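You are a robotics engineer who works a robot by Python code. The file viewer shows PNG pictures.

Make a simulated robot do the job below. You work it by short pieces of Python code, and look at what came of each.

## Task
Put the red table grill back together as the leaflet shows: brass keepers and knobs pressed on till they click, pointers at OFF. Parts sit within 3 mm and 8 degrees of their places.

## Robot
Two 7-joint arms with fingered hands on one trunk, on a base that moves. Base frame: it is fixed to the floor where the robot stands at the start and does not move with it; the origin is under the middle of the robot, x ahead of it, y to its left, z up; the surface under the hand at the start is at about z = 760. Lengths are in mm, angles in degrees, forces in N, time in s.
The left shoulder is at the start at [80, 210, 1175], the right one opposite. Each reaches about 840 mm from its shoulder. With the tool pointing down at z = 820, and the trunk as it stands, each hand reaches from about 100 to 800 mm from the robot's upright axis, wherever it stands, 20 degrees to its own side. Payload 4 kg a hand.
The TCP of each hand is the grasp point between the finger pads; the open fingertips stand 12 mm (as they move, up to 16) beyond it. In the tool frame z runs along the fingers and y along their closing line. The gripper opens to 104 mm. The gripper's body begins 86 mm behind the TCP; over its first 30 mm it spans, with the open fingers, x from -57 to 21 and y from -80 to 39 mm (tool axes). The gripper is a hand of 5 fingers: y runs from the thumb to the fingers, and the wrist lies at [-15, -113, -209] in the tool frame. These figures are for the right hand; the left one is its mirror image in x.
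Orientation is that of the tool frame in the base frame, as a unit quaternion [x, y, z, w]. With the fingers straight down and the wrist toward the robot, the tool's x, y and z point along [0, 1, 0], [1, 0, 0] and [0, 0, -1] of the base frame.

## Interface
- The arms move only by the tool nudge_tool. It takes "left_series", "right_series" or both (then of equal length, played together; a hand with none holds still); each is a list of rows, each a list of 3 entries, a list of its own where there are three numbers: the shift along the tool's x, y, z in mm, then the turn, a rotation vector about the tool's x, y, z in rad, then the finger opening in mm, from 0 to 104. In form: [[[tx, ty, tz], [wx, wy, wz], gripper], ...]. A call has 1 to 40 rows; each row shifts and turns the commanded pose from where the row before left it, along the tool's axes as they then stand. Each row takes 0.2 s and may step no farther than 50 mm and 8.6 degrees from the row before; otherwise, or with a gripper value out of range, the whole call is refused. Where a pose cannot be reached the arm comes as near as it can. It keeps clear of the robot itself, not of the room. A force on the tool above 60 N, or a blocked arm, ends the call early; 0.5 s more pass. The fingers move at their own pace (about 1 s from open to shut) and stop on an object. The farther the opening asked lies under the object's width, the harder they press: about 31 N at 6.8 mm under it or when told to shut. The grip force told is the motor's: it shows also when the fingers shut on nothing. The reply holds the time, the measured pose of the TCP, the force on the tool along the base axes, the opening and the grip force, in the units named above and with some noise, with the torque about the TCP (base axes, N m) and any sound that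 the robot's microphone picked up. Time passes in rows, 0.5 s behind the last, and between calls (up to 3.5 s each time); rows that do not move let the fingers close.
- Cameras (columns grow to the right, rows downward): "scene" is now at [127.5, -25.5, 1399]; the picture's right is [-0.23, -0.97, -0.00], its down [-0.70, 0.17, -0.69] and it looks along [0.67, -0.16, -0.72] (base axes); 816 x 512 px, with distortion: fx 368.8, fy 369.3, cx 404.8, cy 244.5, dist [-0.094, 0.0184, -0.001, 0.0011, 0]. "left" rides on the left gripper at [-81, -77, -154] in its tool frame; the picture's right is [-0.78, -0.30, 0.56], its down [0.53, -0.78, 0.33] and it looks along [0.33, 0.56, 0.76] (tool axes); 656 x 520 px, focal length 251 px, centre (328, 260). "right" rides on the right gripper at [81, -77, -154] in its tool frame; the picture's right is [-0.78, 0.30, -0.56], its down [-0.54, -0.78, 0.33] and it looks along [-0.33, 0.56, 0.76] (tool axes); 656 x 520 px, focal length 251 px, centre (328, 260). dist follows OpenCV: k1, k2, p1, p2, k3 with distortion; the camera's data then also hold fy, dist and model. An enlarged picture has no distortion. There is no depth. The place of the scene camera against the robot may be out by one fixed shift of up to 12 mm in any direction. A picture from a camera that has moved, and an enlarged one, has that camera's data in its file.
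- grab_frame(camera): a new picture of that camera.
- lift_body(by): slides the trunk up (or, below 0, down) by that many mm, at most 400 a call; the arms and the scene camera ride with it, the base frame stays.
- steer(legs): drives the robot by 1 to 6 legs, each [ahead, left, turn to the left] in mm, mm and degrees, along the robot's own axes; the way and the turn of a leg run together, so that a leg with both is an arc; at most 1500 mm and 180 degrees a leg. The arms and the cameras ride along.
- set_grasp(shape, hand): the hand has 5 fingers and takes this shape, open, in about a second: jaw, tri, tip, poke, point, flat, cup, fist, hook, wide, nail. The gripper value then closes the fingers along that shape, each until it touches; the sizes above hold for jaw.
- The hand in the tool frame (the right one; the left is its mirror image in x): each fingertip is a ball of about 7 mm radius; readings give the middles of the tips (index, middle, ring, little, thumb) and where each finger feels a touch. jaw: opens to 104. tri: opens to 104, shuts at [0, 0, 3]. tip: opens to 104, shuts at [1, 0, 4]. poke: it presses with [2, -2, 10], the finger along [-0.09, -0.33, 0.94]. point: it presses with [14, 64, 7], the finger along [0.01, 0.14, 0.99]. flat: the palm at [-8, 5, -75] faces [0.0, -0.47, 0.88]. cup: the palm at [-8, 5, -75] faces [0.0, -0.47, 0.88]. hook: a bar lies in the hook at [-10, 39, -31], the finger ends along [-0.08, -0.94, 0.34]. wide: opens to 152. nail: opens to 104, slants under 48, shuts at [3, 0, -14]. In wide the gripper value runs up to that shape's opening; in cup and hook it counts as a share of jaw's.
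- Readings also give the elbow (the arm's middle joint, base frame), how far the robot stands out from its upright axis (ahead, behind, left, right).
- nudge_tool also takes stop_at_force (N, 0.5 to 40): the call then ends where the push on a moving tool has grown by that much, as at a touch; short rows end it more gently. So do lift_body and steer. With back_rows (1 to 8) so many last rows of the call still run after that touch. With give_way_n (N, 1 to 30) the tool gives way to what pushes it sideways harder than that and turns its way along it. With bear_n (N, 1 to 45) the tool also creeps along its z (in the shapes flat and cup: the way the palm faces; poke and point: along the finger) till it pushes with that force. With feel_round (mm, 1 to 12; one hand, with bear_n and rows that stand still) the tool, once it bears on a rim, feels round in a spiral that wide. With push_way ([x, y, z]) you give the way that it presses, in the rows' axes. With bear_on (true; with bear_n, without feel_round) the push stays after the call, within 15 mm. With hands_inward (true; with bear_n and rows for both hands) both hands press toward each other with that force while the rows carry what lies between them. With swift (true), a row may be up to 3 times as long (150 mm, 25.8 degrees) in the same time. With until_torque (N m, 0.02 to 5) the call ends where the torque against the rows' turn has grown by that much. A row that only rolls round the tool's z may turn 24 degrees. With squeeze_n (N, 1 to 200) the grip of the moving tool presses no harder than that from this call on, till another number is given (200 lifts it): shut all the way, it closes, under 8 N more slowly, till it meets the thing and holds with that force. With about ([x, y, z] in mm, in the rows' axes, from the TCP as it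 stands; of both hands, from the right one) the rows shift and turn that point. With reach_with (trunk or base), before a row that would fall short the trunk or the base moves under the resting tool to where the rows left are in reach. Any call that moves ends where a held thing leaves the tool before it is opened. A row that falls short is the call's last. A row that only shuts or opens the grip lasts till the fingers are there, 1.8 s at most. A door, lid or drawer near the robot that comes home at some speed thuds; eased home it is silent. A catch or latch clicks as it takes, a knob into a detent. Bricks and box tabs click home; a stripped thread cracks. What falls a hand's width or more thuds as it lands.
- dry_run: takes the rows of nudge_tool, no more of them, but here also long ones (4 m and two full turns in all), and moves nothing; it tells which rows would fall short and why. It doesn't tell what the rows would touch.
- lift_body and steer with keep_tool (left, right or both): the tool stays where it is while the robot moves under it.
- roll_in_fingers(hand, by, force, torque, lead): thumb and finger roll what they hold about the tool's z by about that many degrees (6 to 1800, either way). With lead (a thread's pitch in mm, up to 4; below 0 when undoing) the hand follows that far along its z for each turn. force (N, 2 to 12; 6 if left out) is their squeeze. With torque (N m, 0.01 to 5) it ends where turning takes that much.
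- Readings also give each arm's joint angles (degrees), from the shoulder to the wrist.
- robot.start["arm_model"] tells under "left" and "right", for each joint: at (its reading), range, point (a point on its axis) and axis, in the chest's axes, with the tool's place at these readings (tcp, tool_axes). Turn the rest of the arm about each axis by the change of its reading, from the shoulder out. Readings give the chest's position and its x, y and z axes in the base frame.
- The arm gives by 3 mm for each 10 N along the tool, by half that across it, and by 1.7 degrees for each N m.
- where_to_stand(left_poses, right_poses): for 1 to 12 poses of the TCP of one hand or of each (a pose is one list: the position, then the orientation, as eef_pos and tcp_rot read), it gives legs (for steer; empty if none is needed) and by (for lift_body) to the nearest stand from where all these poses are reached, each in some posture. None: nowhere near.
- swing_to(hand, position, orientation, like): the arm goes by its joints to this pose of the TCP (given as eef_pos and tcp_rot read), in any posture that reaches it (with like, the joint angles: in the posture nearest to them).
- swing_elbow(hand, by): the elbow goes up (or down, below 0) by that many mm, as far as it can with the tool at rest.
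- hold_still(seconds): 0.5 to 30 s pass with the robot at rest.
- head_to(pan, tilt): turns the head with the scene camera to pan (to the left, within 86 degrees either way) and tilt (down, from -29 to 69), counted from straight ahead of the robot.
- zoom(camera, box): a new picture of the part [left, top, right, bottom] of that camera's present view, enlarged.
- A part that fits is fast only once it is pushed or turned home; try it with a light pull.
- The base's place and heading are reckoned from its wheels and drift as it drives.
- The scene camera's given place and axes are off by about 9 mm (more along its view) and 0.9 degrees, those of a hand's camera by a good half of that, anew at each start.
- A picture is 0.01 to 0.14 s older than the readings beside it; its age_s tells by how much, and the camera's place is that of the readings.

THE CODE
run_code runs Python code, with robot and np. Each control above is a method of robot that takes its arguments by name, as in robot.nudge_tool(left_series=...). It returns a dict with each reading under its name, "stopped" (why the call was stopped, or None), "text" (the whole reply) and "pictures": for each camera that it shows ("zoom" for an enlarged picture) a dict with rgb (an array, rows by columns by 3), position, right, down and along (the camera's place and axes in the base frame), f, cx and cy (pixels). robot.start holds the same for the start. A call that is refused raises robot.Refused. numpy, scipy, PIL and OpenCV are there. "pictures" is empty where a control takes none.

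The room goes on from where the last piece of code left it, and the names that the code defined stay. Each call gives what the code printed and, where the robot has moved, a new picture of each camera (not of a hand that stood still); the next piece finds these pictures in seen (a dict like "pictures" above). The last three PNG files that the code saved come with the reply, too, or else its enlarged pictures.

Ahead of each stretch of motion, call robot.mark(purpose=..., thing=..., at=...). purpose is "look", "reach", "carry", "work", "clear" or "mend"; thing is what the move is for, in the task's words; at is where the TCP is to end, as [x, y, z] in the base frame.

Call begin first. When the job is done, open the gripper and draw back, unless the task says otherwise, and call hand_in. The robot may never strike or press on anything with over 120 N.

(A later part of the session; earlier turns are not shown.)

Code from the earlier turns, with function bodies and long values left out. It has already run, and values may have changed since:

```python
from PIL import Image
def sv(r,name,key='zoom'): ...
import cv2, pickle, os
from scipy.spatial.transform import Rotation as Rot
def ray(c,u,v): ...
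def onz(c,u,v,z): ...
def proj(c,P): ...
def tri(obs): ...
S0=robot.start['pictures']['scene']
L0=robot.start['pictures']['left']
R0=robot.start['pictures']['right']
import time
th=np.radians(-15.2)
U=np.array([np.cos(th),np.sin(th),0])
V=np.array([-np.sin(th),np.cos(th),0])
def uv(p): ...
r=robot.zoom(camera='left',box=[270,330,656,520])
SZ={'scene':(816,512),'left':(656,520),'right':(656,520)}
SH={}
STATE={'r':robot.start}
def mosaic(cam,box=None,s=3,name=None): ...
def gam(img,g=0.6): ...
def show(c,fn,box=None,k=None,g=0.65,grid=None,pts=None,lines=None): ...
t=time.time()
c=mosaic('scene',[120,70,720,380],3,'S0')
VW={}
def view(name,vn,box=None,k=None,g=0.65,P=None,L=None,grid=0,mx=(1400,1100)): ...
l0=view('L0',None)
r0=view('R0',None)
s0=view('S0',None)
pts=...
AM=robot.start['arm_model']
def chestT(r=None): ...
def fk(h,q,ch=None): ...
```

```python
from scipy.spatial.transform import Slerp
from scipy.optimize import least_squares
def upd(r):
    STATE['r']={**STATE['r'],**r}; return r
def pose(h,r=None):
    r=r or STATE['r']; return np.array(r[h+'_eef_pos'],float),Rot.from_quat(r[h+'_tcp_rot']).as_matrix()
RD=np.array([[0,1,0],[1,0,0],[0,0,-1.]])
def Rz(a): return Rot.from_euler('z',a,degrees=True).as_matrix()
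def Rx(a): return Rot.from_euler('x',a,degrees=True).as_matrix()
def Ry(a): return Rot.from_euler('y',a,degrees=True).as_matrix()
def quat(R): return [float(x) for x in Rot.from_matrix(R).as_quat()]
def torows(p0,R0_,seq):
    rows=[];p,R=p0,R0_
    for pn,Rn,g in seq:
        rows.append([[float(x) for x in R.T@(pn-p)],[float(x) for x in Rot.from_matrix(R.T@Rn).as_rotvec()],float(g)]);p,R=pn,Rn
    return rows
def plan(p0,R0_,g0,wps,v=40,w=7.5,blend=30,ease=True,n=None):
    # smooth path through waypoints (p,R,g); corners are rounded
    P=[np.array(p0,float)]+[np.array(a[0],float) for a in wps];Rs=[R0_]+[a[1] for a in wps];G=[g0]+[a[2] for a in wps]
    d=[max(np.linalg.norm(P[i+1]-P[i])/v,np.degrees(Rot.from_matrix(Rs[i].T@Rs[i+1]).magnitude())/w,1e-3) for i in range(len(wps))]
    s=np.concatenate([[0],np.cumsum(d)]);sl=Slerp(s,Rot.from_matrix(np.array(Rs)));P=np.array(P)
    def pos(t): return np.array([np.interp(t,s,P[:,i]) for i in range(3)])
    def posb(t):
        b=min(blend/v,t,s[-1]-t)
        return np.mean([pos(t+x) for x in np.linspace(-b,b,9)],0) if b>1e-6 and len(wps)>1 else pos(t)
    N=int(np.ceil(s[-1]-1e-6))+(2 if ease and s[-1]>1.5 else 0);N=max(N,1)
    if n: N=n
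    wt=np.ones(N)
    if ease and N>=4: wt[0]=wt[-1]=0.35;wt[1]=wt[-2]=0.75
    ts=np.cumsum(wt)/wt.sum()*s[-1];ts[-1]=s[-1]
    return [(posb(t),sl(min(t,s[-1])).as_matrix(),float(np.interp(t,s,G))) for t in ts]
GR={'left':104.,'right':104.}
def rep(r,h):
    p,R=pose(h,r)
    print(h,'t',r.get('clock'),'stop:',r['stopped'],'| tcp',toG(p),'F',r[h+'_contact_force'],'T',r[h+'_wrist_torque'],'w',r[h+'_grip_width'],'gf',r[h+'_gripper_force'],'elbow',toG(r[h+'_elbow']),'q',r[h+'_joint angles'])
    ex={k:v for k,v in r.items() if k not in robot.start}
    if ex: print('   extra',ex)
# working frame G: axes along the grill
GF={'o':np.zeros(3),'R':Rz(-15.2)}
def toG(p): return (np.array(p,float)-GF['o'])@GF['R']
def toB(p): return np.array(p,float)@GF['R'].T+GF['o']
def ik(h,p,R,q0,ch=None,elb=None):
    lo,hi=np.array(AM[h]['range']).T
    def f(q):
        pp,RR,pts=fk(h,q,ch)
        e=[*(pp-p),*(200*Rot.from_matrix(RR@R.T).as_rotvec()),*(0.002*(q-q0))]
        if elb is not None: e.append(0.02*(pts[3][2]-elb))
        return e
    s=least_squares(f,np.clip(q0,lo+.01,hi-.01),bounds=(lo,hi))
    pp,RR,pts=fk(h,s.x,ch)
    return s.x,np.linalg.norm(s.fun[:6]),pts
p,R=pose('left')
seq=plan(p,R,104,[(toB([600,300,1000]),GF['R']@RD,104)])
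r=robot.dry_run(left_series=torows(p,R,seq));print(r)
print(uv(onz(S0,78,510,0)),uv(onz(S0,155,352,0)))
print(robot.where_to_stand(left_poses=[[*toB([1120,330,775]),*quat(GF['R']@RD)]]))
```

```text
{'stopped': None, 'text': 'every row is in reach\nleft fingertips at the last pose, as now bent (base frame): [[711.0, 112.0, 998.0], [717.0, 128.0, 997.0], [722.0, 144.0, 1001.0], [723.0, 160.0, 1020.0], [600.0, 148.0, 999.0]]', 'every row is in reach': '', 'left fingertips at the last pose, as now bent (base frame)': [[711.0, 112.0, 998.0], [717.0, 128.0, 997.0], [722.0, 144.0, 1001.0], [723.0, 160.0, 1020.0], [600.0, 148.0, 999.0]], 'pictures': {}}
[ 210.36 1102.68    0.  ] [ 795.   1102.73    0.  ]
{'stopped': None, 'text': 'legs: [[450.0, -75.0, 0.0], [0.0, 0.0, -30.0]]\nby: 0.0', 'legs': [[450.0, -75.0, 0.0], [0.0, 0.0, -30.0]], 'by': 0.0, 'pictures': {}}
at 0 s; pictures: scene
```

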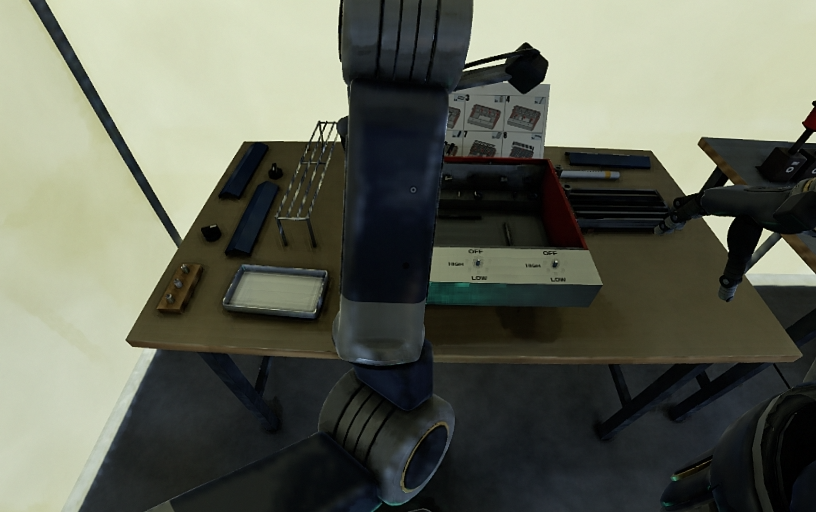

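```python
def leg_to(ug,vg,hd=None):
    x,y,h=STATE['r']['robot x, y, heading'];t=toB([ug,vg,0])
    hg=np.degrees(np.arctan2(GF['R'][1,0],GF['R'][0,0]))
    dh=(hg+(hd or 0))-h
    d=Rz(-h-dh/2)@np.array([t[0]-x,t[1]-y,0]);k=np.sinc(np.radians(dh/2)/np.pi)
    return [float(d[0]/k),float(d[1]/k),float(dh)]
robot.mark(purpose='reach',thing='drip tray',at=[float(x) for x in toB([600,300,950])])
r=upd(robot.lift_body(by=120));print(r['text'])
lg=leg_to(235,-70);print(lg)
r=upd(robot.steer(legs=[lg]));print(r['text'])
r=upd(robot.head_to(pan=0,tilt=58))
```

```text
clock: 2.0
left_eef_pos: [467.1, -83.2, 1238.2]
left_tcp_rot: [0.707, 0.707, 0.0, -0.002]
left_contact_force: [0.3, -0.4, 0.1]
left_wrist_torque: [-0.01, 0.0, 0.02]
left_grip_width: 103.7
left_gripper_force: 0.1
left_shape: jaw
left_fingertips: [[-6.0, 57.9, 3.5], [10.9, 59.1, 4.0], [27.7, 60.2, 0.7], [43.2, 56.4, -19.7], [0.7, -59.5, 2.6]]
left_joint angles: [-56.7, 70.8, 15.6, 84.5, -46.8, -115.4, 12.2]
left_elbow: [227.7, -23.7, 1181.2]
right_eef_pos: [342.9, -458.6, 1167.4]
right_tcp_rot: [0.707, 0.707, 0.0, -0.001]
right_contact_force: [0.1, -0.2, -0.6]
right_wrist_torque: [0.01, 0.02, 0.03]
right_grip_width: 103.6
right_gripper_force: 0.0
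right_shape: jaw
right_fingertips: [[6.3, 57.3, 3.4], [-11.0, 59.1, 4.7], [-29.0, 58.6, 0.3], [-43.7, 58.1, -18.8], [-0.8, -58.6, 2.6]]
right_joint angles: [83.7, 54.8, -27.5, 110.1, 64.4, -115.5, -9.6]
right_elbow: [97.5, -443.9, 1110.0]
trunk travel left (down, up): [-670.0, 170.0]
robot x, y, heading: [2.2, -0.6, -0.1]
stands out: [544.0, 270.0, 297.0, 521.0]
chest position: [1.3, -1.8, 1295.6]
chest axes: [[1.0, 0.0, -0.0019], [0.0, 1.0, 0.002], [0.0019, -0.002, 1.0]]
head pan, tilt: [-13.4, 46.2]
[222.14733453364568, -100.25820746554923, -15.100000000000003]
clock: 4.3
left_eef_pos: [641.3, -327.5, 1238.1]
left_tcp_rot: [0.791, 0.612, -0.002, -0.003]
left_contact_force: [-0.6, 0.1, 0.7]
left_wrist_torque: [-0.01, -0.02, 0.03]
left_grip_width: 103.7
left_gripper_force: 0.0
left_shape: jaw
left_fingertips: [[-6.0, 57.9, 3.5], [10.9, 59.1, 4.0], [27.7, 60.2, 0.7], [43.2, 56.4, -19.7], [0.7, -59.5, 2.6]]
left_joint angles: [-56.7, 70.9, 15.7, 84.3, -46.8, -115.4, 12.3]
left_elbow: [424.8, -209.6, 1178.2]
right_eef_pos: [427.3, -658.9, 1166.0]
right_tcp_rot: [0.791, 0.612, 0.001, -0.004]
right_contact_force: [-0.3, -0.6, 0.7]
right_wrist_torque: [-0.01, 0.01, -0.01]
right_grip_width: 103.6
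right_gripper_force: 0.0
right_shape: jaw
right_fingertips: [[6.3, 57.3, 3.4], [-11.0, 59.1, 4.7], [-29.0, 58.6, 0.3], [-43.7, 58.1, -18.8], [-0.8, -58.6, 2.6]]
right_joint angles: [83.6, 54.9, -27.5, 110.0, 64.4, -115.5, -9.6]
right_elbow: [190.7, -585.2, 1108.5]
trunk travel left (down, up): [-670.0, 170.0]
robot x, y, heading: [209.7, -129.9, -14.3]
stands out: [546.0, 270.0, 296.0, 522.0]
chest position: [211.1, -133.2, 1295.2]
chest axes: [[0.9683, -0.2498, -0.0031], [0.2498, 0.9683, 0.0027], [0.0024, -0.0034, 1.0]]
head pan, tilt: [-13.4, 46.2]
at 6 s; pictures: scene, right, left
```

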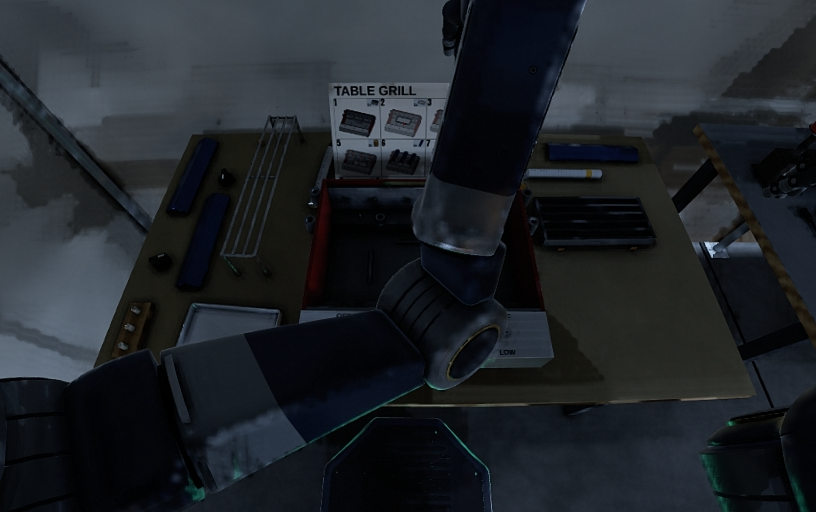

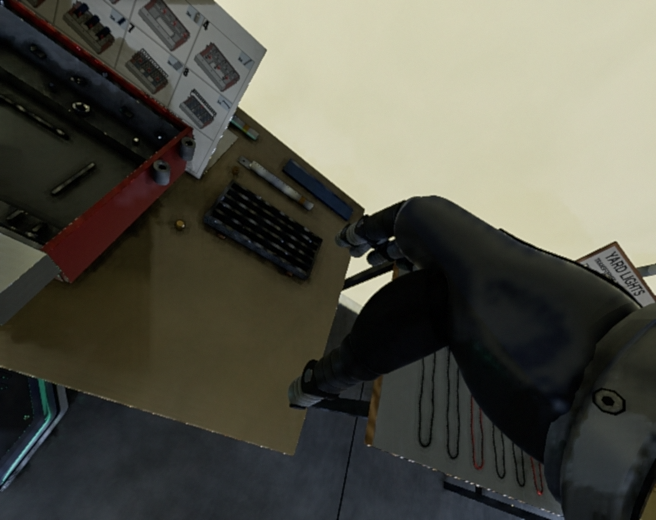

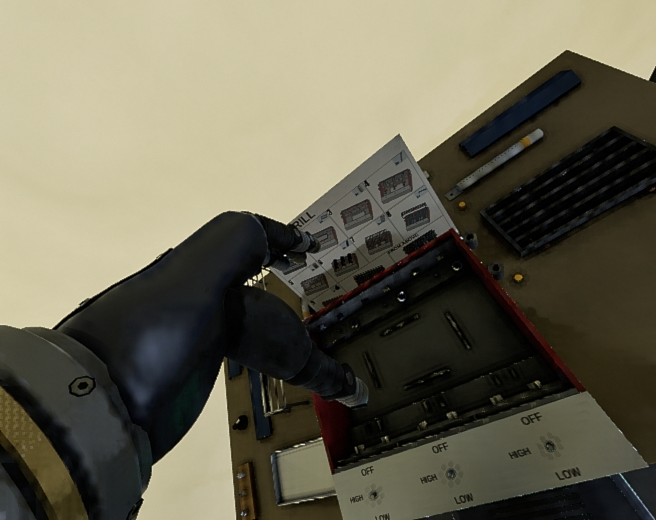

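```python
print(STATE['r']['chest axes'])
t=time.time()
c=mosaic('left',[220,30,656,520],3,'L1');print(c['rgb'].shape,time.time()-t)
c=mosaic('left',[270,130,460,320],6,'L1leaf')
c=mosaic('right',[0,0,436,345],3,'R1')
view('L1','l1');view('L1leaf','l1leaf');view('R1','r1');
```

```text
[[0.9683, -0.2498, -0.0019], [0.2498, 0.9683, 0.0021], [0.0013, -0.0025, 1.0]]
(1469, 1307, 3) 10.08316969871521
at 6 s; pictures: l1.png, l1leaf.png, r1.png
```

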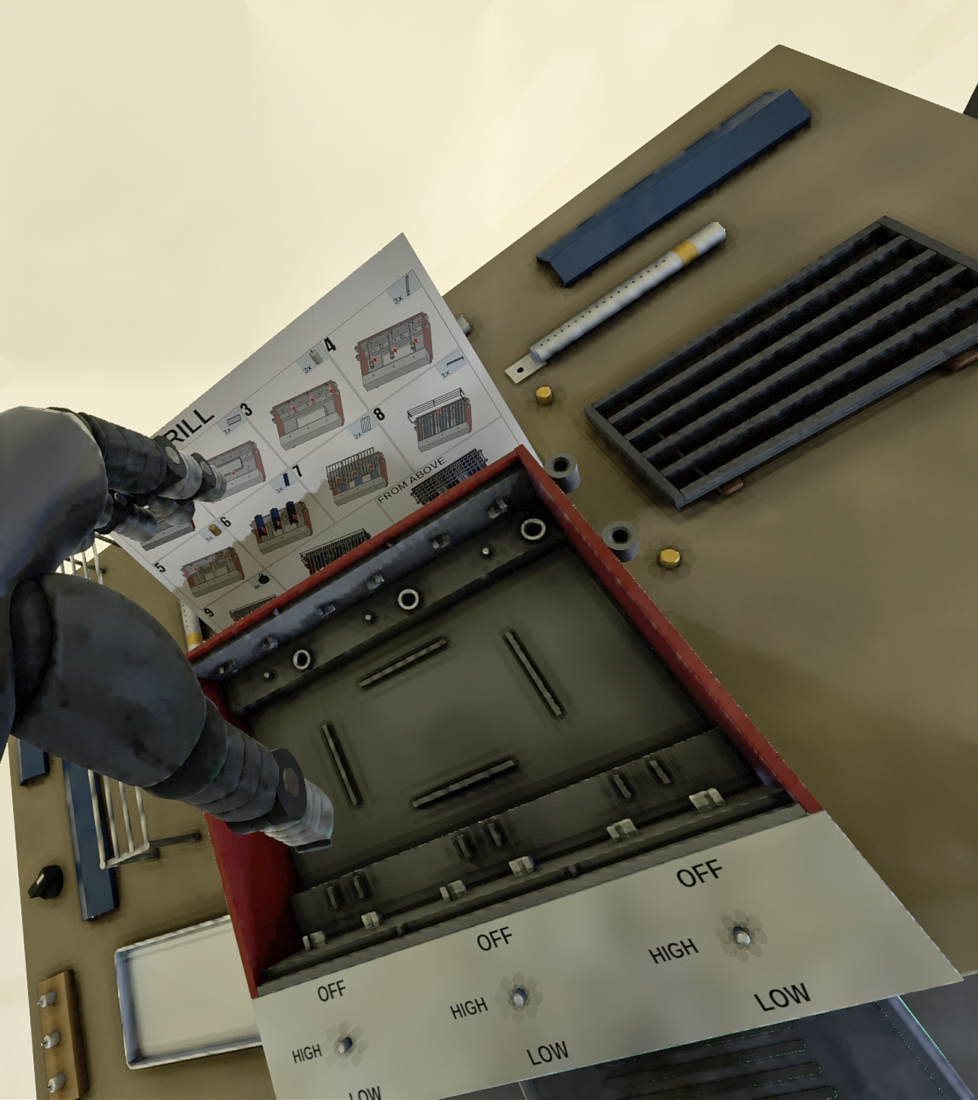

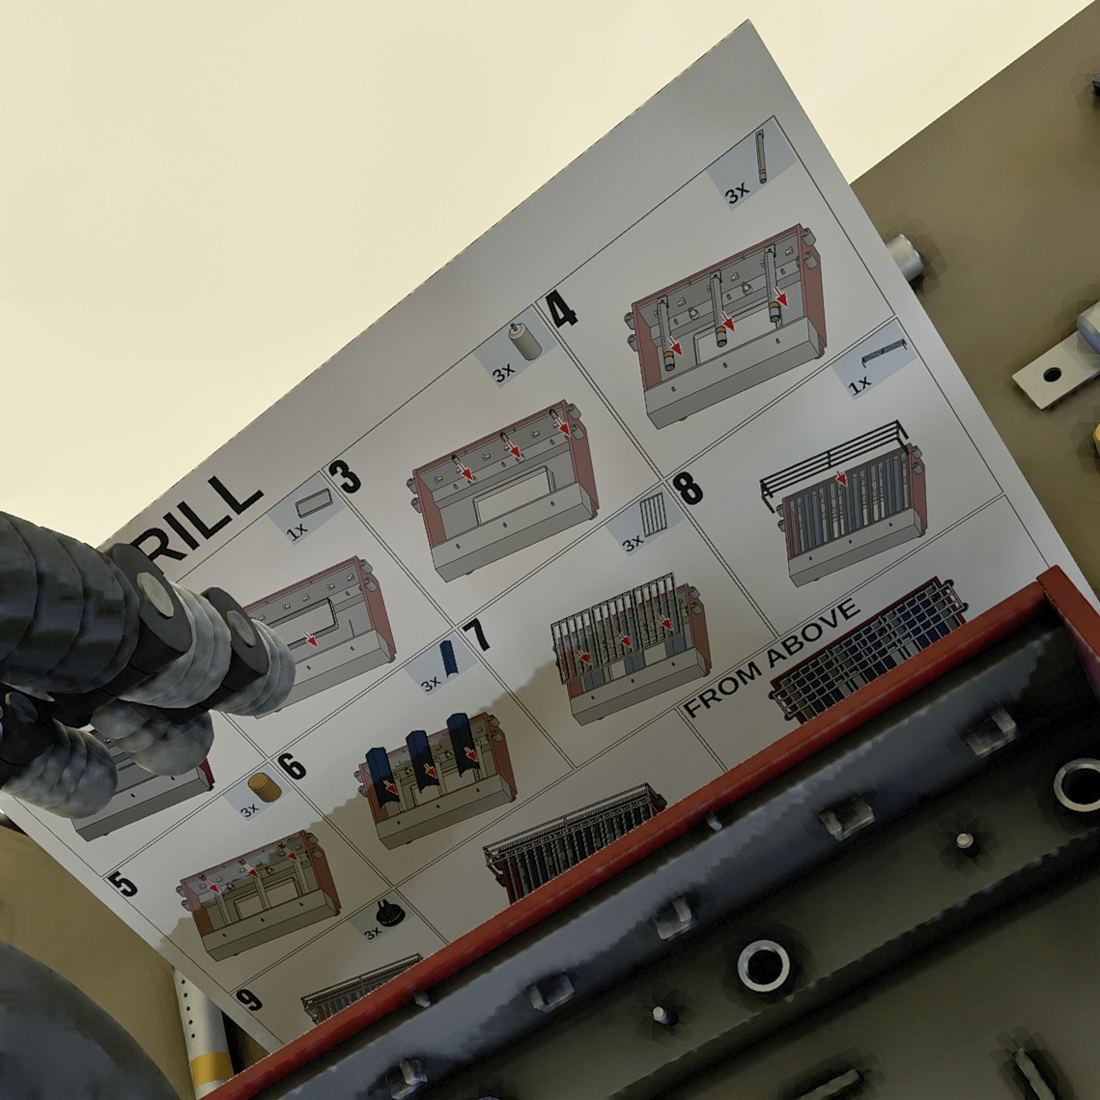

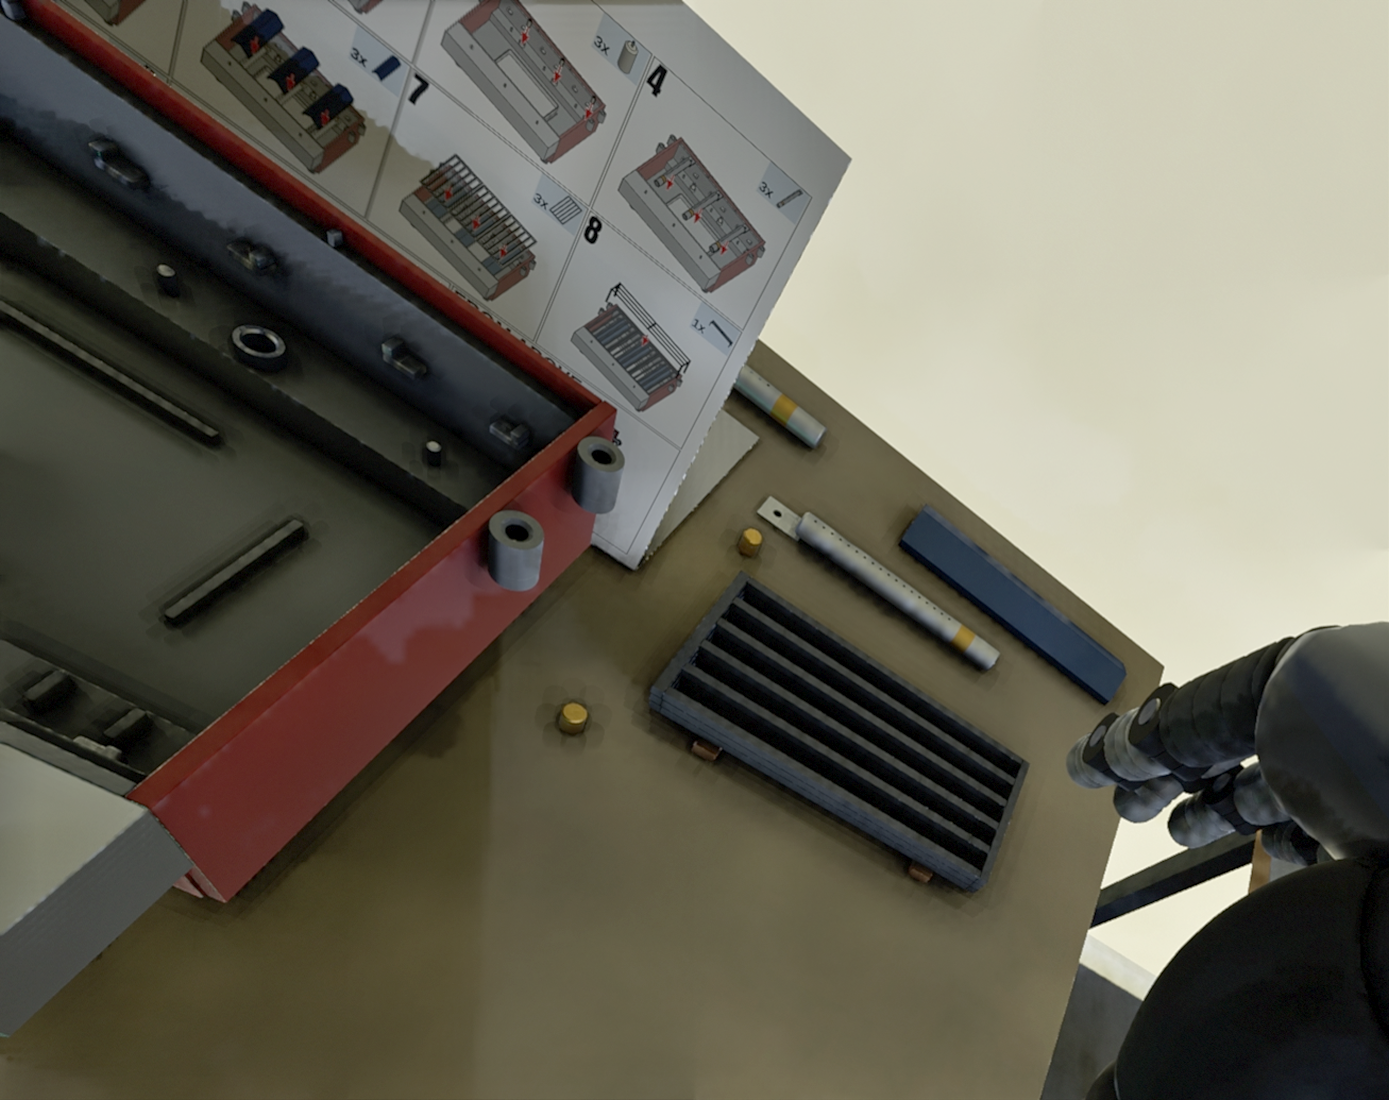

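```python
l1=VW['l1'];r1=VW['r1']
for z in (760,778):
    print(z,[toG(onz(s0,u,v,z)) for u,v in [(258,542),(472,558),(498,466),(303,452)]],[toG(onz(l1,u,v,z)) for u,v in [(114,948),(127,1066)]])
P={'pegM':[(l0,708,454),(l1,369,617),(r1,166,273),(r0,871,326)],'pegR':[(l0,958,325),(l1,486,551),(r1,433,447),(r0,1013,485)],
'ringM':[(l0,788,420),(l1,408,599),(r1,258,342),(r0,914,385)],'cBR':[(l0,1121,40),(l1,523,445),(r1,606,402),(r0,1177,479)],
'sock1':[(l0,1197,55),(l1,562,465),(r1,601,453),(r0,1169,512)],'sock2':[(l0,1305,137),(l1,620,535),(r1,516,529),(r0,1123,556)],
'ribRb':[(l0,956,477),(l1,508,631),(r1,301,522),(r0,903,528)],'ribRf':[(l0,1023,586),(l1,560,715),(r1,168,615)],
'ribLb':[(l0,587,642),(l1,324,725),(r0,656,257)],'ribLf':[(l0,617,742),(l1,356,805),(r0,540,284)],
'ribFl':[(l0,716,733),(l1,413,805)],'ribFr':[(l0,914,663),(l1,514,762)],'ribBl':[(l0,661,580),(l1,360,686),(r0,748,325)],
'keep1':[(l1,669,556),(r1,573,713),(r0,1036,722)],'keep2':[(l1,544,393),(r1,752,537),(r0,1160,607)],'hole':[(l1,520,370),(r1,778,513),(r0,1171,590)],
'tabBR':[(l1,779,44),(r1,1163,667),(s0,1219,198)],'leafTR':[(l1,403,233),(r1,851,158),(r0,1389,315)]}
for k,o in P.items():
    p,e=tri(o);print(k,toG(p),e)
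```

```text
760 [array([550.38, 411.9 , 760.  ]), array([538.72, 203.27, 760.  ]), array([650.98, 198.38, 760.  ]), array([663.82, 407.78, 760.  ])] [array([638.61, 429.1 , 760.  ]), array([525.89, 433.69, 760.  ])]
778 [array([538.53, 400.55, 778.  ]), array([527.2 , 197.79, 778.  ]), array([636.29, 193.04, 778.  ]), array([648.78, 396.54, 778.  ])] [array([638.32, 410.34, 778.  ]), array([528.81, 414.79, 778.  ])]
pegM [815.71 -81.48 861.87] [3.1, 6.7, 4.9, 4.2]
pegR [ 819.49 -209.28  860.82] [2.3, 5.1, 3.8, 2.0]
ringM [ 814.05 -124.12  858.83] [3.5, 6.5, 4.5, 4.4]
cBR [ 854.26 -279.31  936.31] [2.9, 5.6, 4.9, 2.9]
sock1 [ 825.62 -292.9   932.81] [2.8, 4.2, 2.7, 2.3]
sock2 [ 757.12 -293.96  932.33] [3.2, 4.4, 2.3, 2.1]
ribRb [ 755.14 -185.32  823.67] [3.3, 6.3, 4.2, 4.4]
ribRf [ 676.15 -187.    826.9 ] [0.8, 5.1, 5.1]
ribLb [754.38  21.97 820.9 ] [3.9, 3.2, 6.1]
ribLf [674.68  20.54 820.22] [3.8, 3.2, 6.4]
ribFl [659.33 -35.93 821.57] [1.2, 1.2]
ribFr [ 661.51 -135.18  817.43] [1.2, 1.2]
ribBl [773.99 -32.65 822.48] [3.8, 2.4, 5.5]
keep1 [ 765.56 -335.66  777.93] [4.1, 4.4, 0.5]
keep2 [ 977.25 -345.41  778.8 ] [4.4, 4.1, 1.2]
hole [1028.59 -344.69  764.91] [4.5, 3.7, 0.9]
tabBR [1178.9  -743.88  778.61] [13.7, 8.4, 20.7]
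leafTR [1037.01 -296.   1032.52] [3.8, 2.3, 2.0]
at 6 s; pictures: none, as the robot has not moved
```

```python
def RG(yaw=0,pitch=0,roll=0):
    # tool down in frame G; yaw about z, pitch>0 tips the fingers forward (away from the wrist)
    return GF['R']@Rz(yaw)@Ry(-pitch)@Rx(roll)@RD
def mark(purpose,thing,pG): robot.mark(purpose=purpose,thing=thing,at=[round(float(x),1) for x in toB(pG)])
LOG=[]
def go(h,wps,v=40,w=7.5,blend=30,check=True,quiet=False,pad=0,ease=True,n=None,start=None,**kw):
    p,R=start if start is not None else pose(h)
    W=[(toB(a[0]),a[1] if a[1] is not None else R,a[2] if len(a)>2 and a[2] is not None else GR[h]) for a in wps]
    seq=plan(p,R,GR[h],W,v,w,blend,ease,n);rows=torows(p,R,seq)
    rows+= [[[0,0,0],[0,0,0],rows[-1][2]]]*pad
    assert len(rows)<=40,len(rows)
    if check:
        d=robot.dry_run(**{h+'_series':rows})
        if 'every row is in reach' not in d['text']: print('DRY:',d['text']); raise RuntimeError('not in reach')
    r=upd(robot.nudge_tool(**{h+'_series':rows},**kw));GR[h]=rows[-1][2];LOG.append(r['text'])
    if not quiet: rep(r,h)
    return r
mark('reach','drip tray',[590,300,790])
r=upd(robot.set_grasp(shape='wide',hand='left'));print(r['left_fingertips'],r['left_grip_width']);GR['left']=152.
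r=go('left',[([630,130,1110],RG(0),135)])
print(r['left_fingertips'])
```

```text
[[-5.7, 80.8, -13.1], [10.8, 80.2, -10.6], [28.6, 81.9, -14.8], [43.7, 74.2, -33.3], [-0.8, -82.7, -13.9]] 149.4
left t 9.6 stop: None | tcp [ 629.5   130.51 1110.2 ] F [-0.4, -0.1, 0.3] T [0.02, 0.02, 0.0] w 134.5 gf 0.1 elbow [ 437.06 -102.49 1174.3 ] q [-59.7, 67.1, 71.2, 132.8, -49.7, -101.2, -56.0]
   extra {"left joints allow a turn about the tool's z of": [110.0, -190.0]}
[[-6.2, 74.0, -7.4], [10.6, 74.4, -6.1], [26.7, 75.7, -9.8], [43.9, 71.5, -29.8], [-0.2, -74.7, -6.1]]
at 10 s; pictures: scene, left
```

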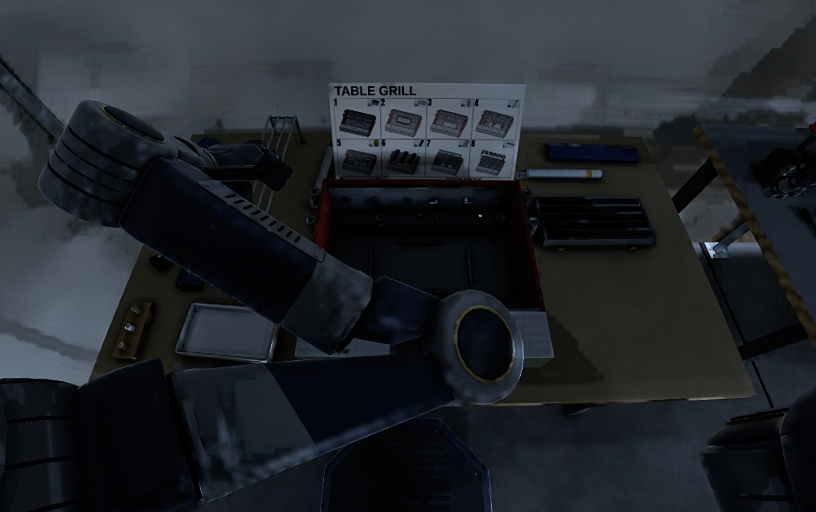

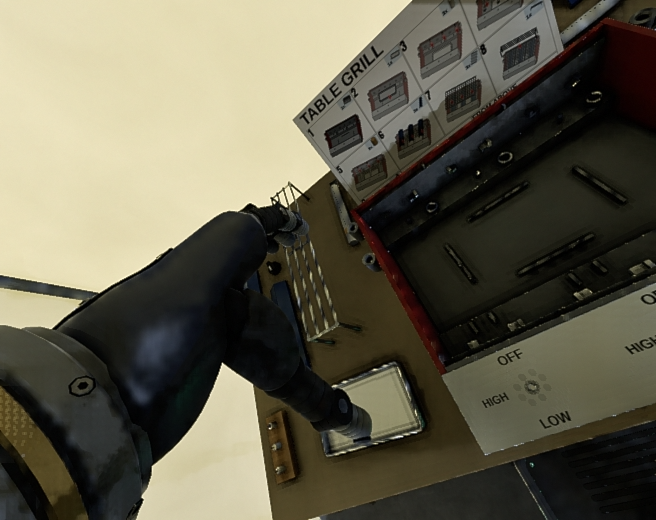

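```python
c=mosaic('left',[240,0,656,490],3,'L2')
view('L2','l2',mx=(1400,1400))
def ik_sw(h,p,R,psi,ch=None,q0=None):
    # psi: elbow swivel, 0 = down, + = outward
    ch=ch or chestT(); sgn=1 if h=='left' else -1
    lo,hi=np.array(AM[h]['range']).T
    _,_,pts=fk(h,AM[h]['at'],ch);S=pts[1]
    W=p+R@np.array([15*sgn,-113,-209]);n=(W-S);D=np.linalg.norm(n);n/=D
    if D>601: return None
    dn=np.array([0,0,-1.])-n*(-n[2]);dn/=np.linalg.norm(dn);out=np.cross(n,dn)*sgn
    E=(S+W)/2+np.sqrt(300.6**2-D*D/4)*(np.cos(np.radians(psi))*dn+np.sin(np.radians(psi))*out)
    best=None
    for qq in ([q0] if q0 is not None else [])+[[0,60,0,90,0,-60,0],[40*sgn,30,-40*sgn,90,40*sgn,-60,0],[40*sgn,0,60*sgn,90,-40*sgn,-60,0],[40*sgn,20,-80*sgn,110,80*sgn,-60,0]]:
        def f(q):
            pp,RR,pts=fk(h,q,ch);return [*(pp-p),*(200*Rot.from_matrix(RR@R.T).as_rotvec()),*(0.2*(pts[3]-E))]
        s=least_squares(f,np.clip(qq,lo+.01,hi-.01),bounds=(lo,hi),max_nfev=60)
        if best is None or s.cost<best.cost-1e-3: best=s
        if s.cost<2: break
    return best.x,np.sqrt(2*best.cost),E
for pg in ([590,300,900],[590,300,780],[650,100,1000],[715,-83,840],[585,520,800],[815,-252,880]):
    print(pg)
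    for psi in (-30,0,30,60,90,120):
        a=ik_sw('left',toB(pg),RG(0),psi)
        if a: print('  ',psi,a[0].round(),round(a[1],1),toG(a[2]).round())
```

```text
[590, 300, 900]
   -30 [107. -12. -54. 113.  20. -83. -54.] 17.2 [ 392.   39. 1026.]
   0 [ 45.  -4.   0. 112.  26. -81. -44.] 0.1 [283. 114. 999.]
   30 [-44. -25.  71. 112.  37. -68. -22.] 0.1 [ 204.  219. 1026.]
   60 [-59. -48.  67. 112.  43. -52.  -0.] 0.1 [ 177.  328. 1101.]
   90 [ 107.   70. -123.  112.   40.  -35.   28.] 0.8 [ 208.  410. 1203.]
   120 [  91.   89. -137.  112.   15.  -22.   73.] 0.1 [ 288.  444. 1305.]
[590, 300, 780]
   -30 [107. -16. -47.  93.  23. -65. -70.] 9.4 [ 368.   37. 1021.]
   0 [ 45.  -8.   0.  92.  30. -60. -56.] 0.1 [ 269.   99. 1002.]
   30 [-34. -22.  57.  92.  38. -48. -34.] 0.1 [ 203.  196. 1021.]
   60 [-57. -40.  56.  92.  39. -34.  -8.] 0.1 [ 189.  302. 1073.]
   90 [-75. -57.  47.  92.  25. -22.  31.] 0.1 [ 229.  389. 1143.]
   120 [  87.   71. -146.   92.  -14.  -19.   95.] 0.1 [ 315.  433. 1213.]
[650, 100, 1000]
   -30 [-79.  28.  83. 125. -19. -89. -20.] 0.0 [ 322.    4. 1030.]
   0 [ -8.   7.  -0. 125.  -4. -95.   6.] 0.0 [327. 142. 996.]
   30 [ 62.  28. -83. 125.  11. -93.  32.] 0.0 [ 357.  277. 1030.]
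   60 [ 62.  55. -97. 125.  25. -84.  57.] 0.0 [ 406.  372. 1124.]
   90 [  56.   80. -109.  125.   34.  -71.   81.] 0.0 [ 460.  402. 1253.]
   120 [  44.  104. -123.  125.   37.  -55.  105.] 0.1 [ 504.  359. 1381.]
[715, -83, 840]
   -30 [-82.  27.  66.  80. -37. -56.  21.] 0.1 [ 314.   15. 1025.]
   0 [-37.  16.  -0.  80. -23. -66.  40.] 0.1 [ 362.  107. 1002.]
   30 [  8.  27. -66.  80.  -7. -71.  60.] 0.0 [ 436.  182. 1025.]
   60 [ 14.  46. -94.  80.   9. -70.  80.] 0.0 [ 516.  217. 1087.]
   90 [   8.   64. -114.   80.   25.  -65.  100.] 0.0 [ 579.  205. 1173.]
   120 [  -3.   80. -134.   80.   39.  -55.  119.] 0.0 [ 610.  148. 1258.]
[585, 520, 800]
   -30 [ 42.  34.  48.  56.  13. -78. -89.] 0.1 [ 436.  238. 1039.]
   0 [ 67.  28.   0.  56.  36. -72. -76.] 0.1 [ 358.  257. 1022.]
   30 [ 92.  34. -48.  56.  58. -62. -65.] 0.1 [ 290.  298. 1039.]
   60 [101.  46. -82.  56.  82. -48. -59.] 0.1 [ 248.  350. 1087.]
   90 [ 100.   60. -108.   56.  110.  -34.  -62.] 0.1 [ 245.  399. 1153.]
   120 [  92.   73. -131.   56.  153.  -24.  -81.] 0.1 [ 282.  433. 1218.]
[815, -252, 880]
   -30 [-51.  60.  32.  21. -57. -52.  52.] 0.2 [ 466.  -57. 1134.]
   0 [-45.  59.  -0.  21. -31. -55.  57.] 0.2 [ 489.  -28. 1124.]
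   30 [-39.  60. -33.  21.  -5. -57.  63.] 0.1 [ 517.   -5. 1134.]
   60 [-35.  64. -64.  21.  21. -56.  69.] 0.1 [ 542.    8. 1159.]
   90 [-34.  70. -94.  21.  48. -53.  75.] 0.1 [ 558.    6. 1193.]
   120 [ -36.   75. -123.   21.   75.  -49.   78.] 0.1 [ 561.  -10. 1227.]
at 10 s; pictures: l2.png
```

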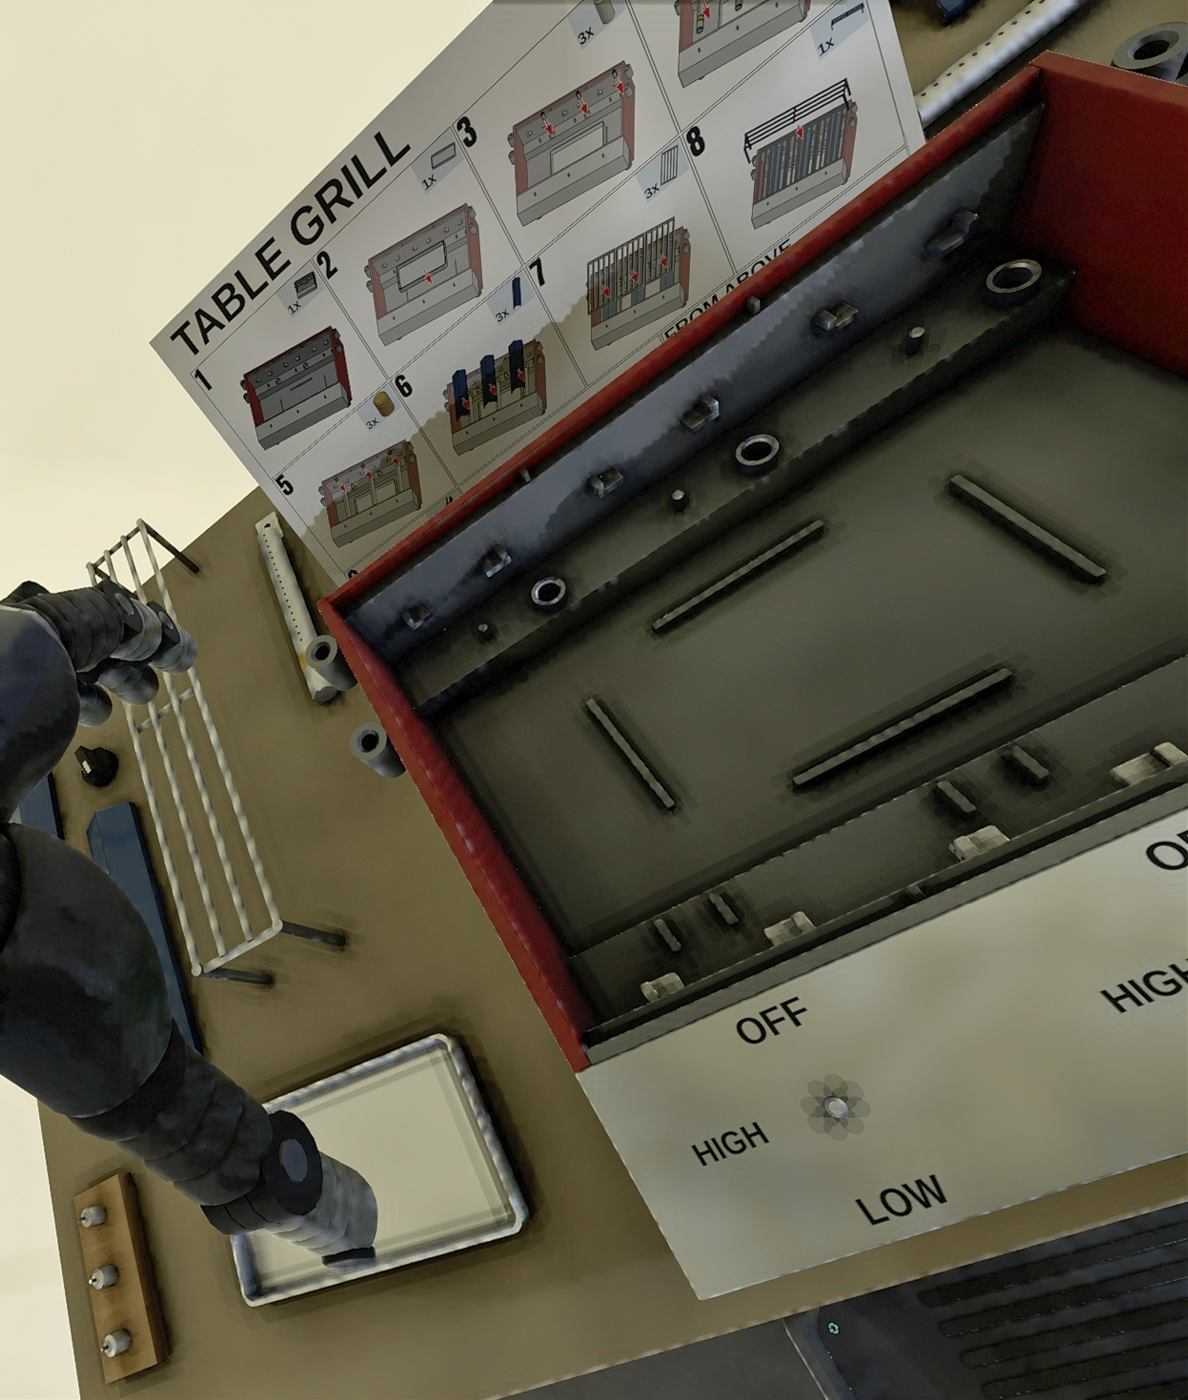

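```python
c=mosaic('scene',[90,70,720,400],3,'S2')
STAND={'L0':0,'R0':0,'S0':0,'L1':1,'L1leaf':1,'R1':1,'L2':1,'S2':1}
SH['L1leaf']['alias']='L1'
CAL={'left':np.zeros(6),'right':np.zeros(6),'scene':np.zeros(6),'sshift':np.zeros(3)}
ST={0:np.array([0,0,-15.2]),1:np.array([0,0,-15.2])}   # frame G in each stand's base frame: ox, oy, yaw
SN={}
def camG(c,stand=None,CAL=CAL,ST=ST,SN=SN,name=None):
    # calibrated camera in frame G
    name=name or c.get('src') or c.get('name')
    if stand is None: stand=STAND.get(name,max(ST))
    R=np.array([c['right'],c['down'],c['along']],float).T;u_,_,vt=np.linalg.svd(R);R=u_@vt
    t=np.array(c['position'],float);k=CAL[c['cam']]+SN.get(name,0)
    t=t+R@k[:3];R=R@Rot.from_rotvec(np.radians(k[3:])).as_matrix()
    if c['cam']=='scene': t=t+CAL['sshift']
    s=ST[stand];Q=Rz(s[2]);t=(t-[s[0],s[1],0])@Q;R=Q.T@R
    d=dict(c);d.update(position=t,right=R[:,0],down=R[:,1],along=R[:,2],G=True);return d
for n in SH: SH[n]['name']=n
def CG(n): return camG(SH[n]) if n in SH else camG(VW[n])
def ortho(cg,o,e1,e2,w,h,res):
    o,e1,e2=[np.array(a,float) for a in (o,e1,e2)]
    R=np.array([cg['right'],cg['down'],cg['along']]);K=np.array([[cg['f'],0,cg['cx']],[0,cg['f'],cg['cy']],[0,0,1]])
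    H=K@R@np.array([e1*res,e2*res,o-cg['position']]).T
    W_,H_=int(w/res),int(h/res)
    img=cv2.warpPerspective(cg['rgb'],H,(W_,H_),flags=cv2.INTER_CUBIC|cv2.WARP_INVERSE_MAP)
    return img,H
OBS={}
def addobs(pid,vn,u,v,sig=1.5):
    c=VW[vn] if vn in VW else SH[vn];n=c.get('src') or c['name']
    OBS.setdefault(pid,{})[n]=((u-c['cx'])/c['f'],(v-c['cy'])/c['f'],sig/c['f'])
VW['l0']=l0;VW['r0']=r0;VW['s0']=s0
view('S2','s2',g=0.45)
l2=VW['l2']
print(toG(tri([(l0,256,216),(l2,150,342)])[0]),toG(tri([(l1,403,233),(r1,851,158),(r0,1389,315)])[0]),toG(onz(r1,637,568,760)))
ims=[]
o=np.array([1037,130,1045.]);e1=np.array([0,-1,0.]);e2=np.array([-0.22,0,-0.975])
for n in ('L0','L1leaf','L2','R0','R1','S0','S2'):
    ims.append(gam(ortho(CG(n),o,e1,e2,440,260,1.0)[0]))
ims.append(ims[0]*0);Image.fromarray(np.vstack([np.hstack(ims[i:i+2]) for i in range(0,8,2)])).save('a.png')
```

```text
[1043.94  117.56 1028.49] [1037.01 -296.   1032.52] [ 897.92 -295.18  760.  ]
at 10 s; pictures: s2.png, a.png
```

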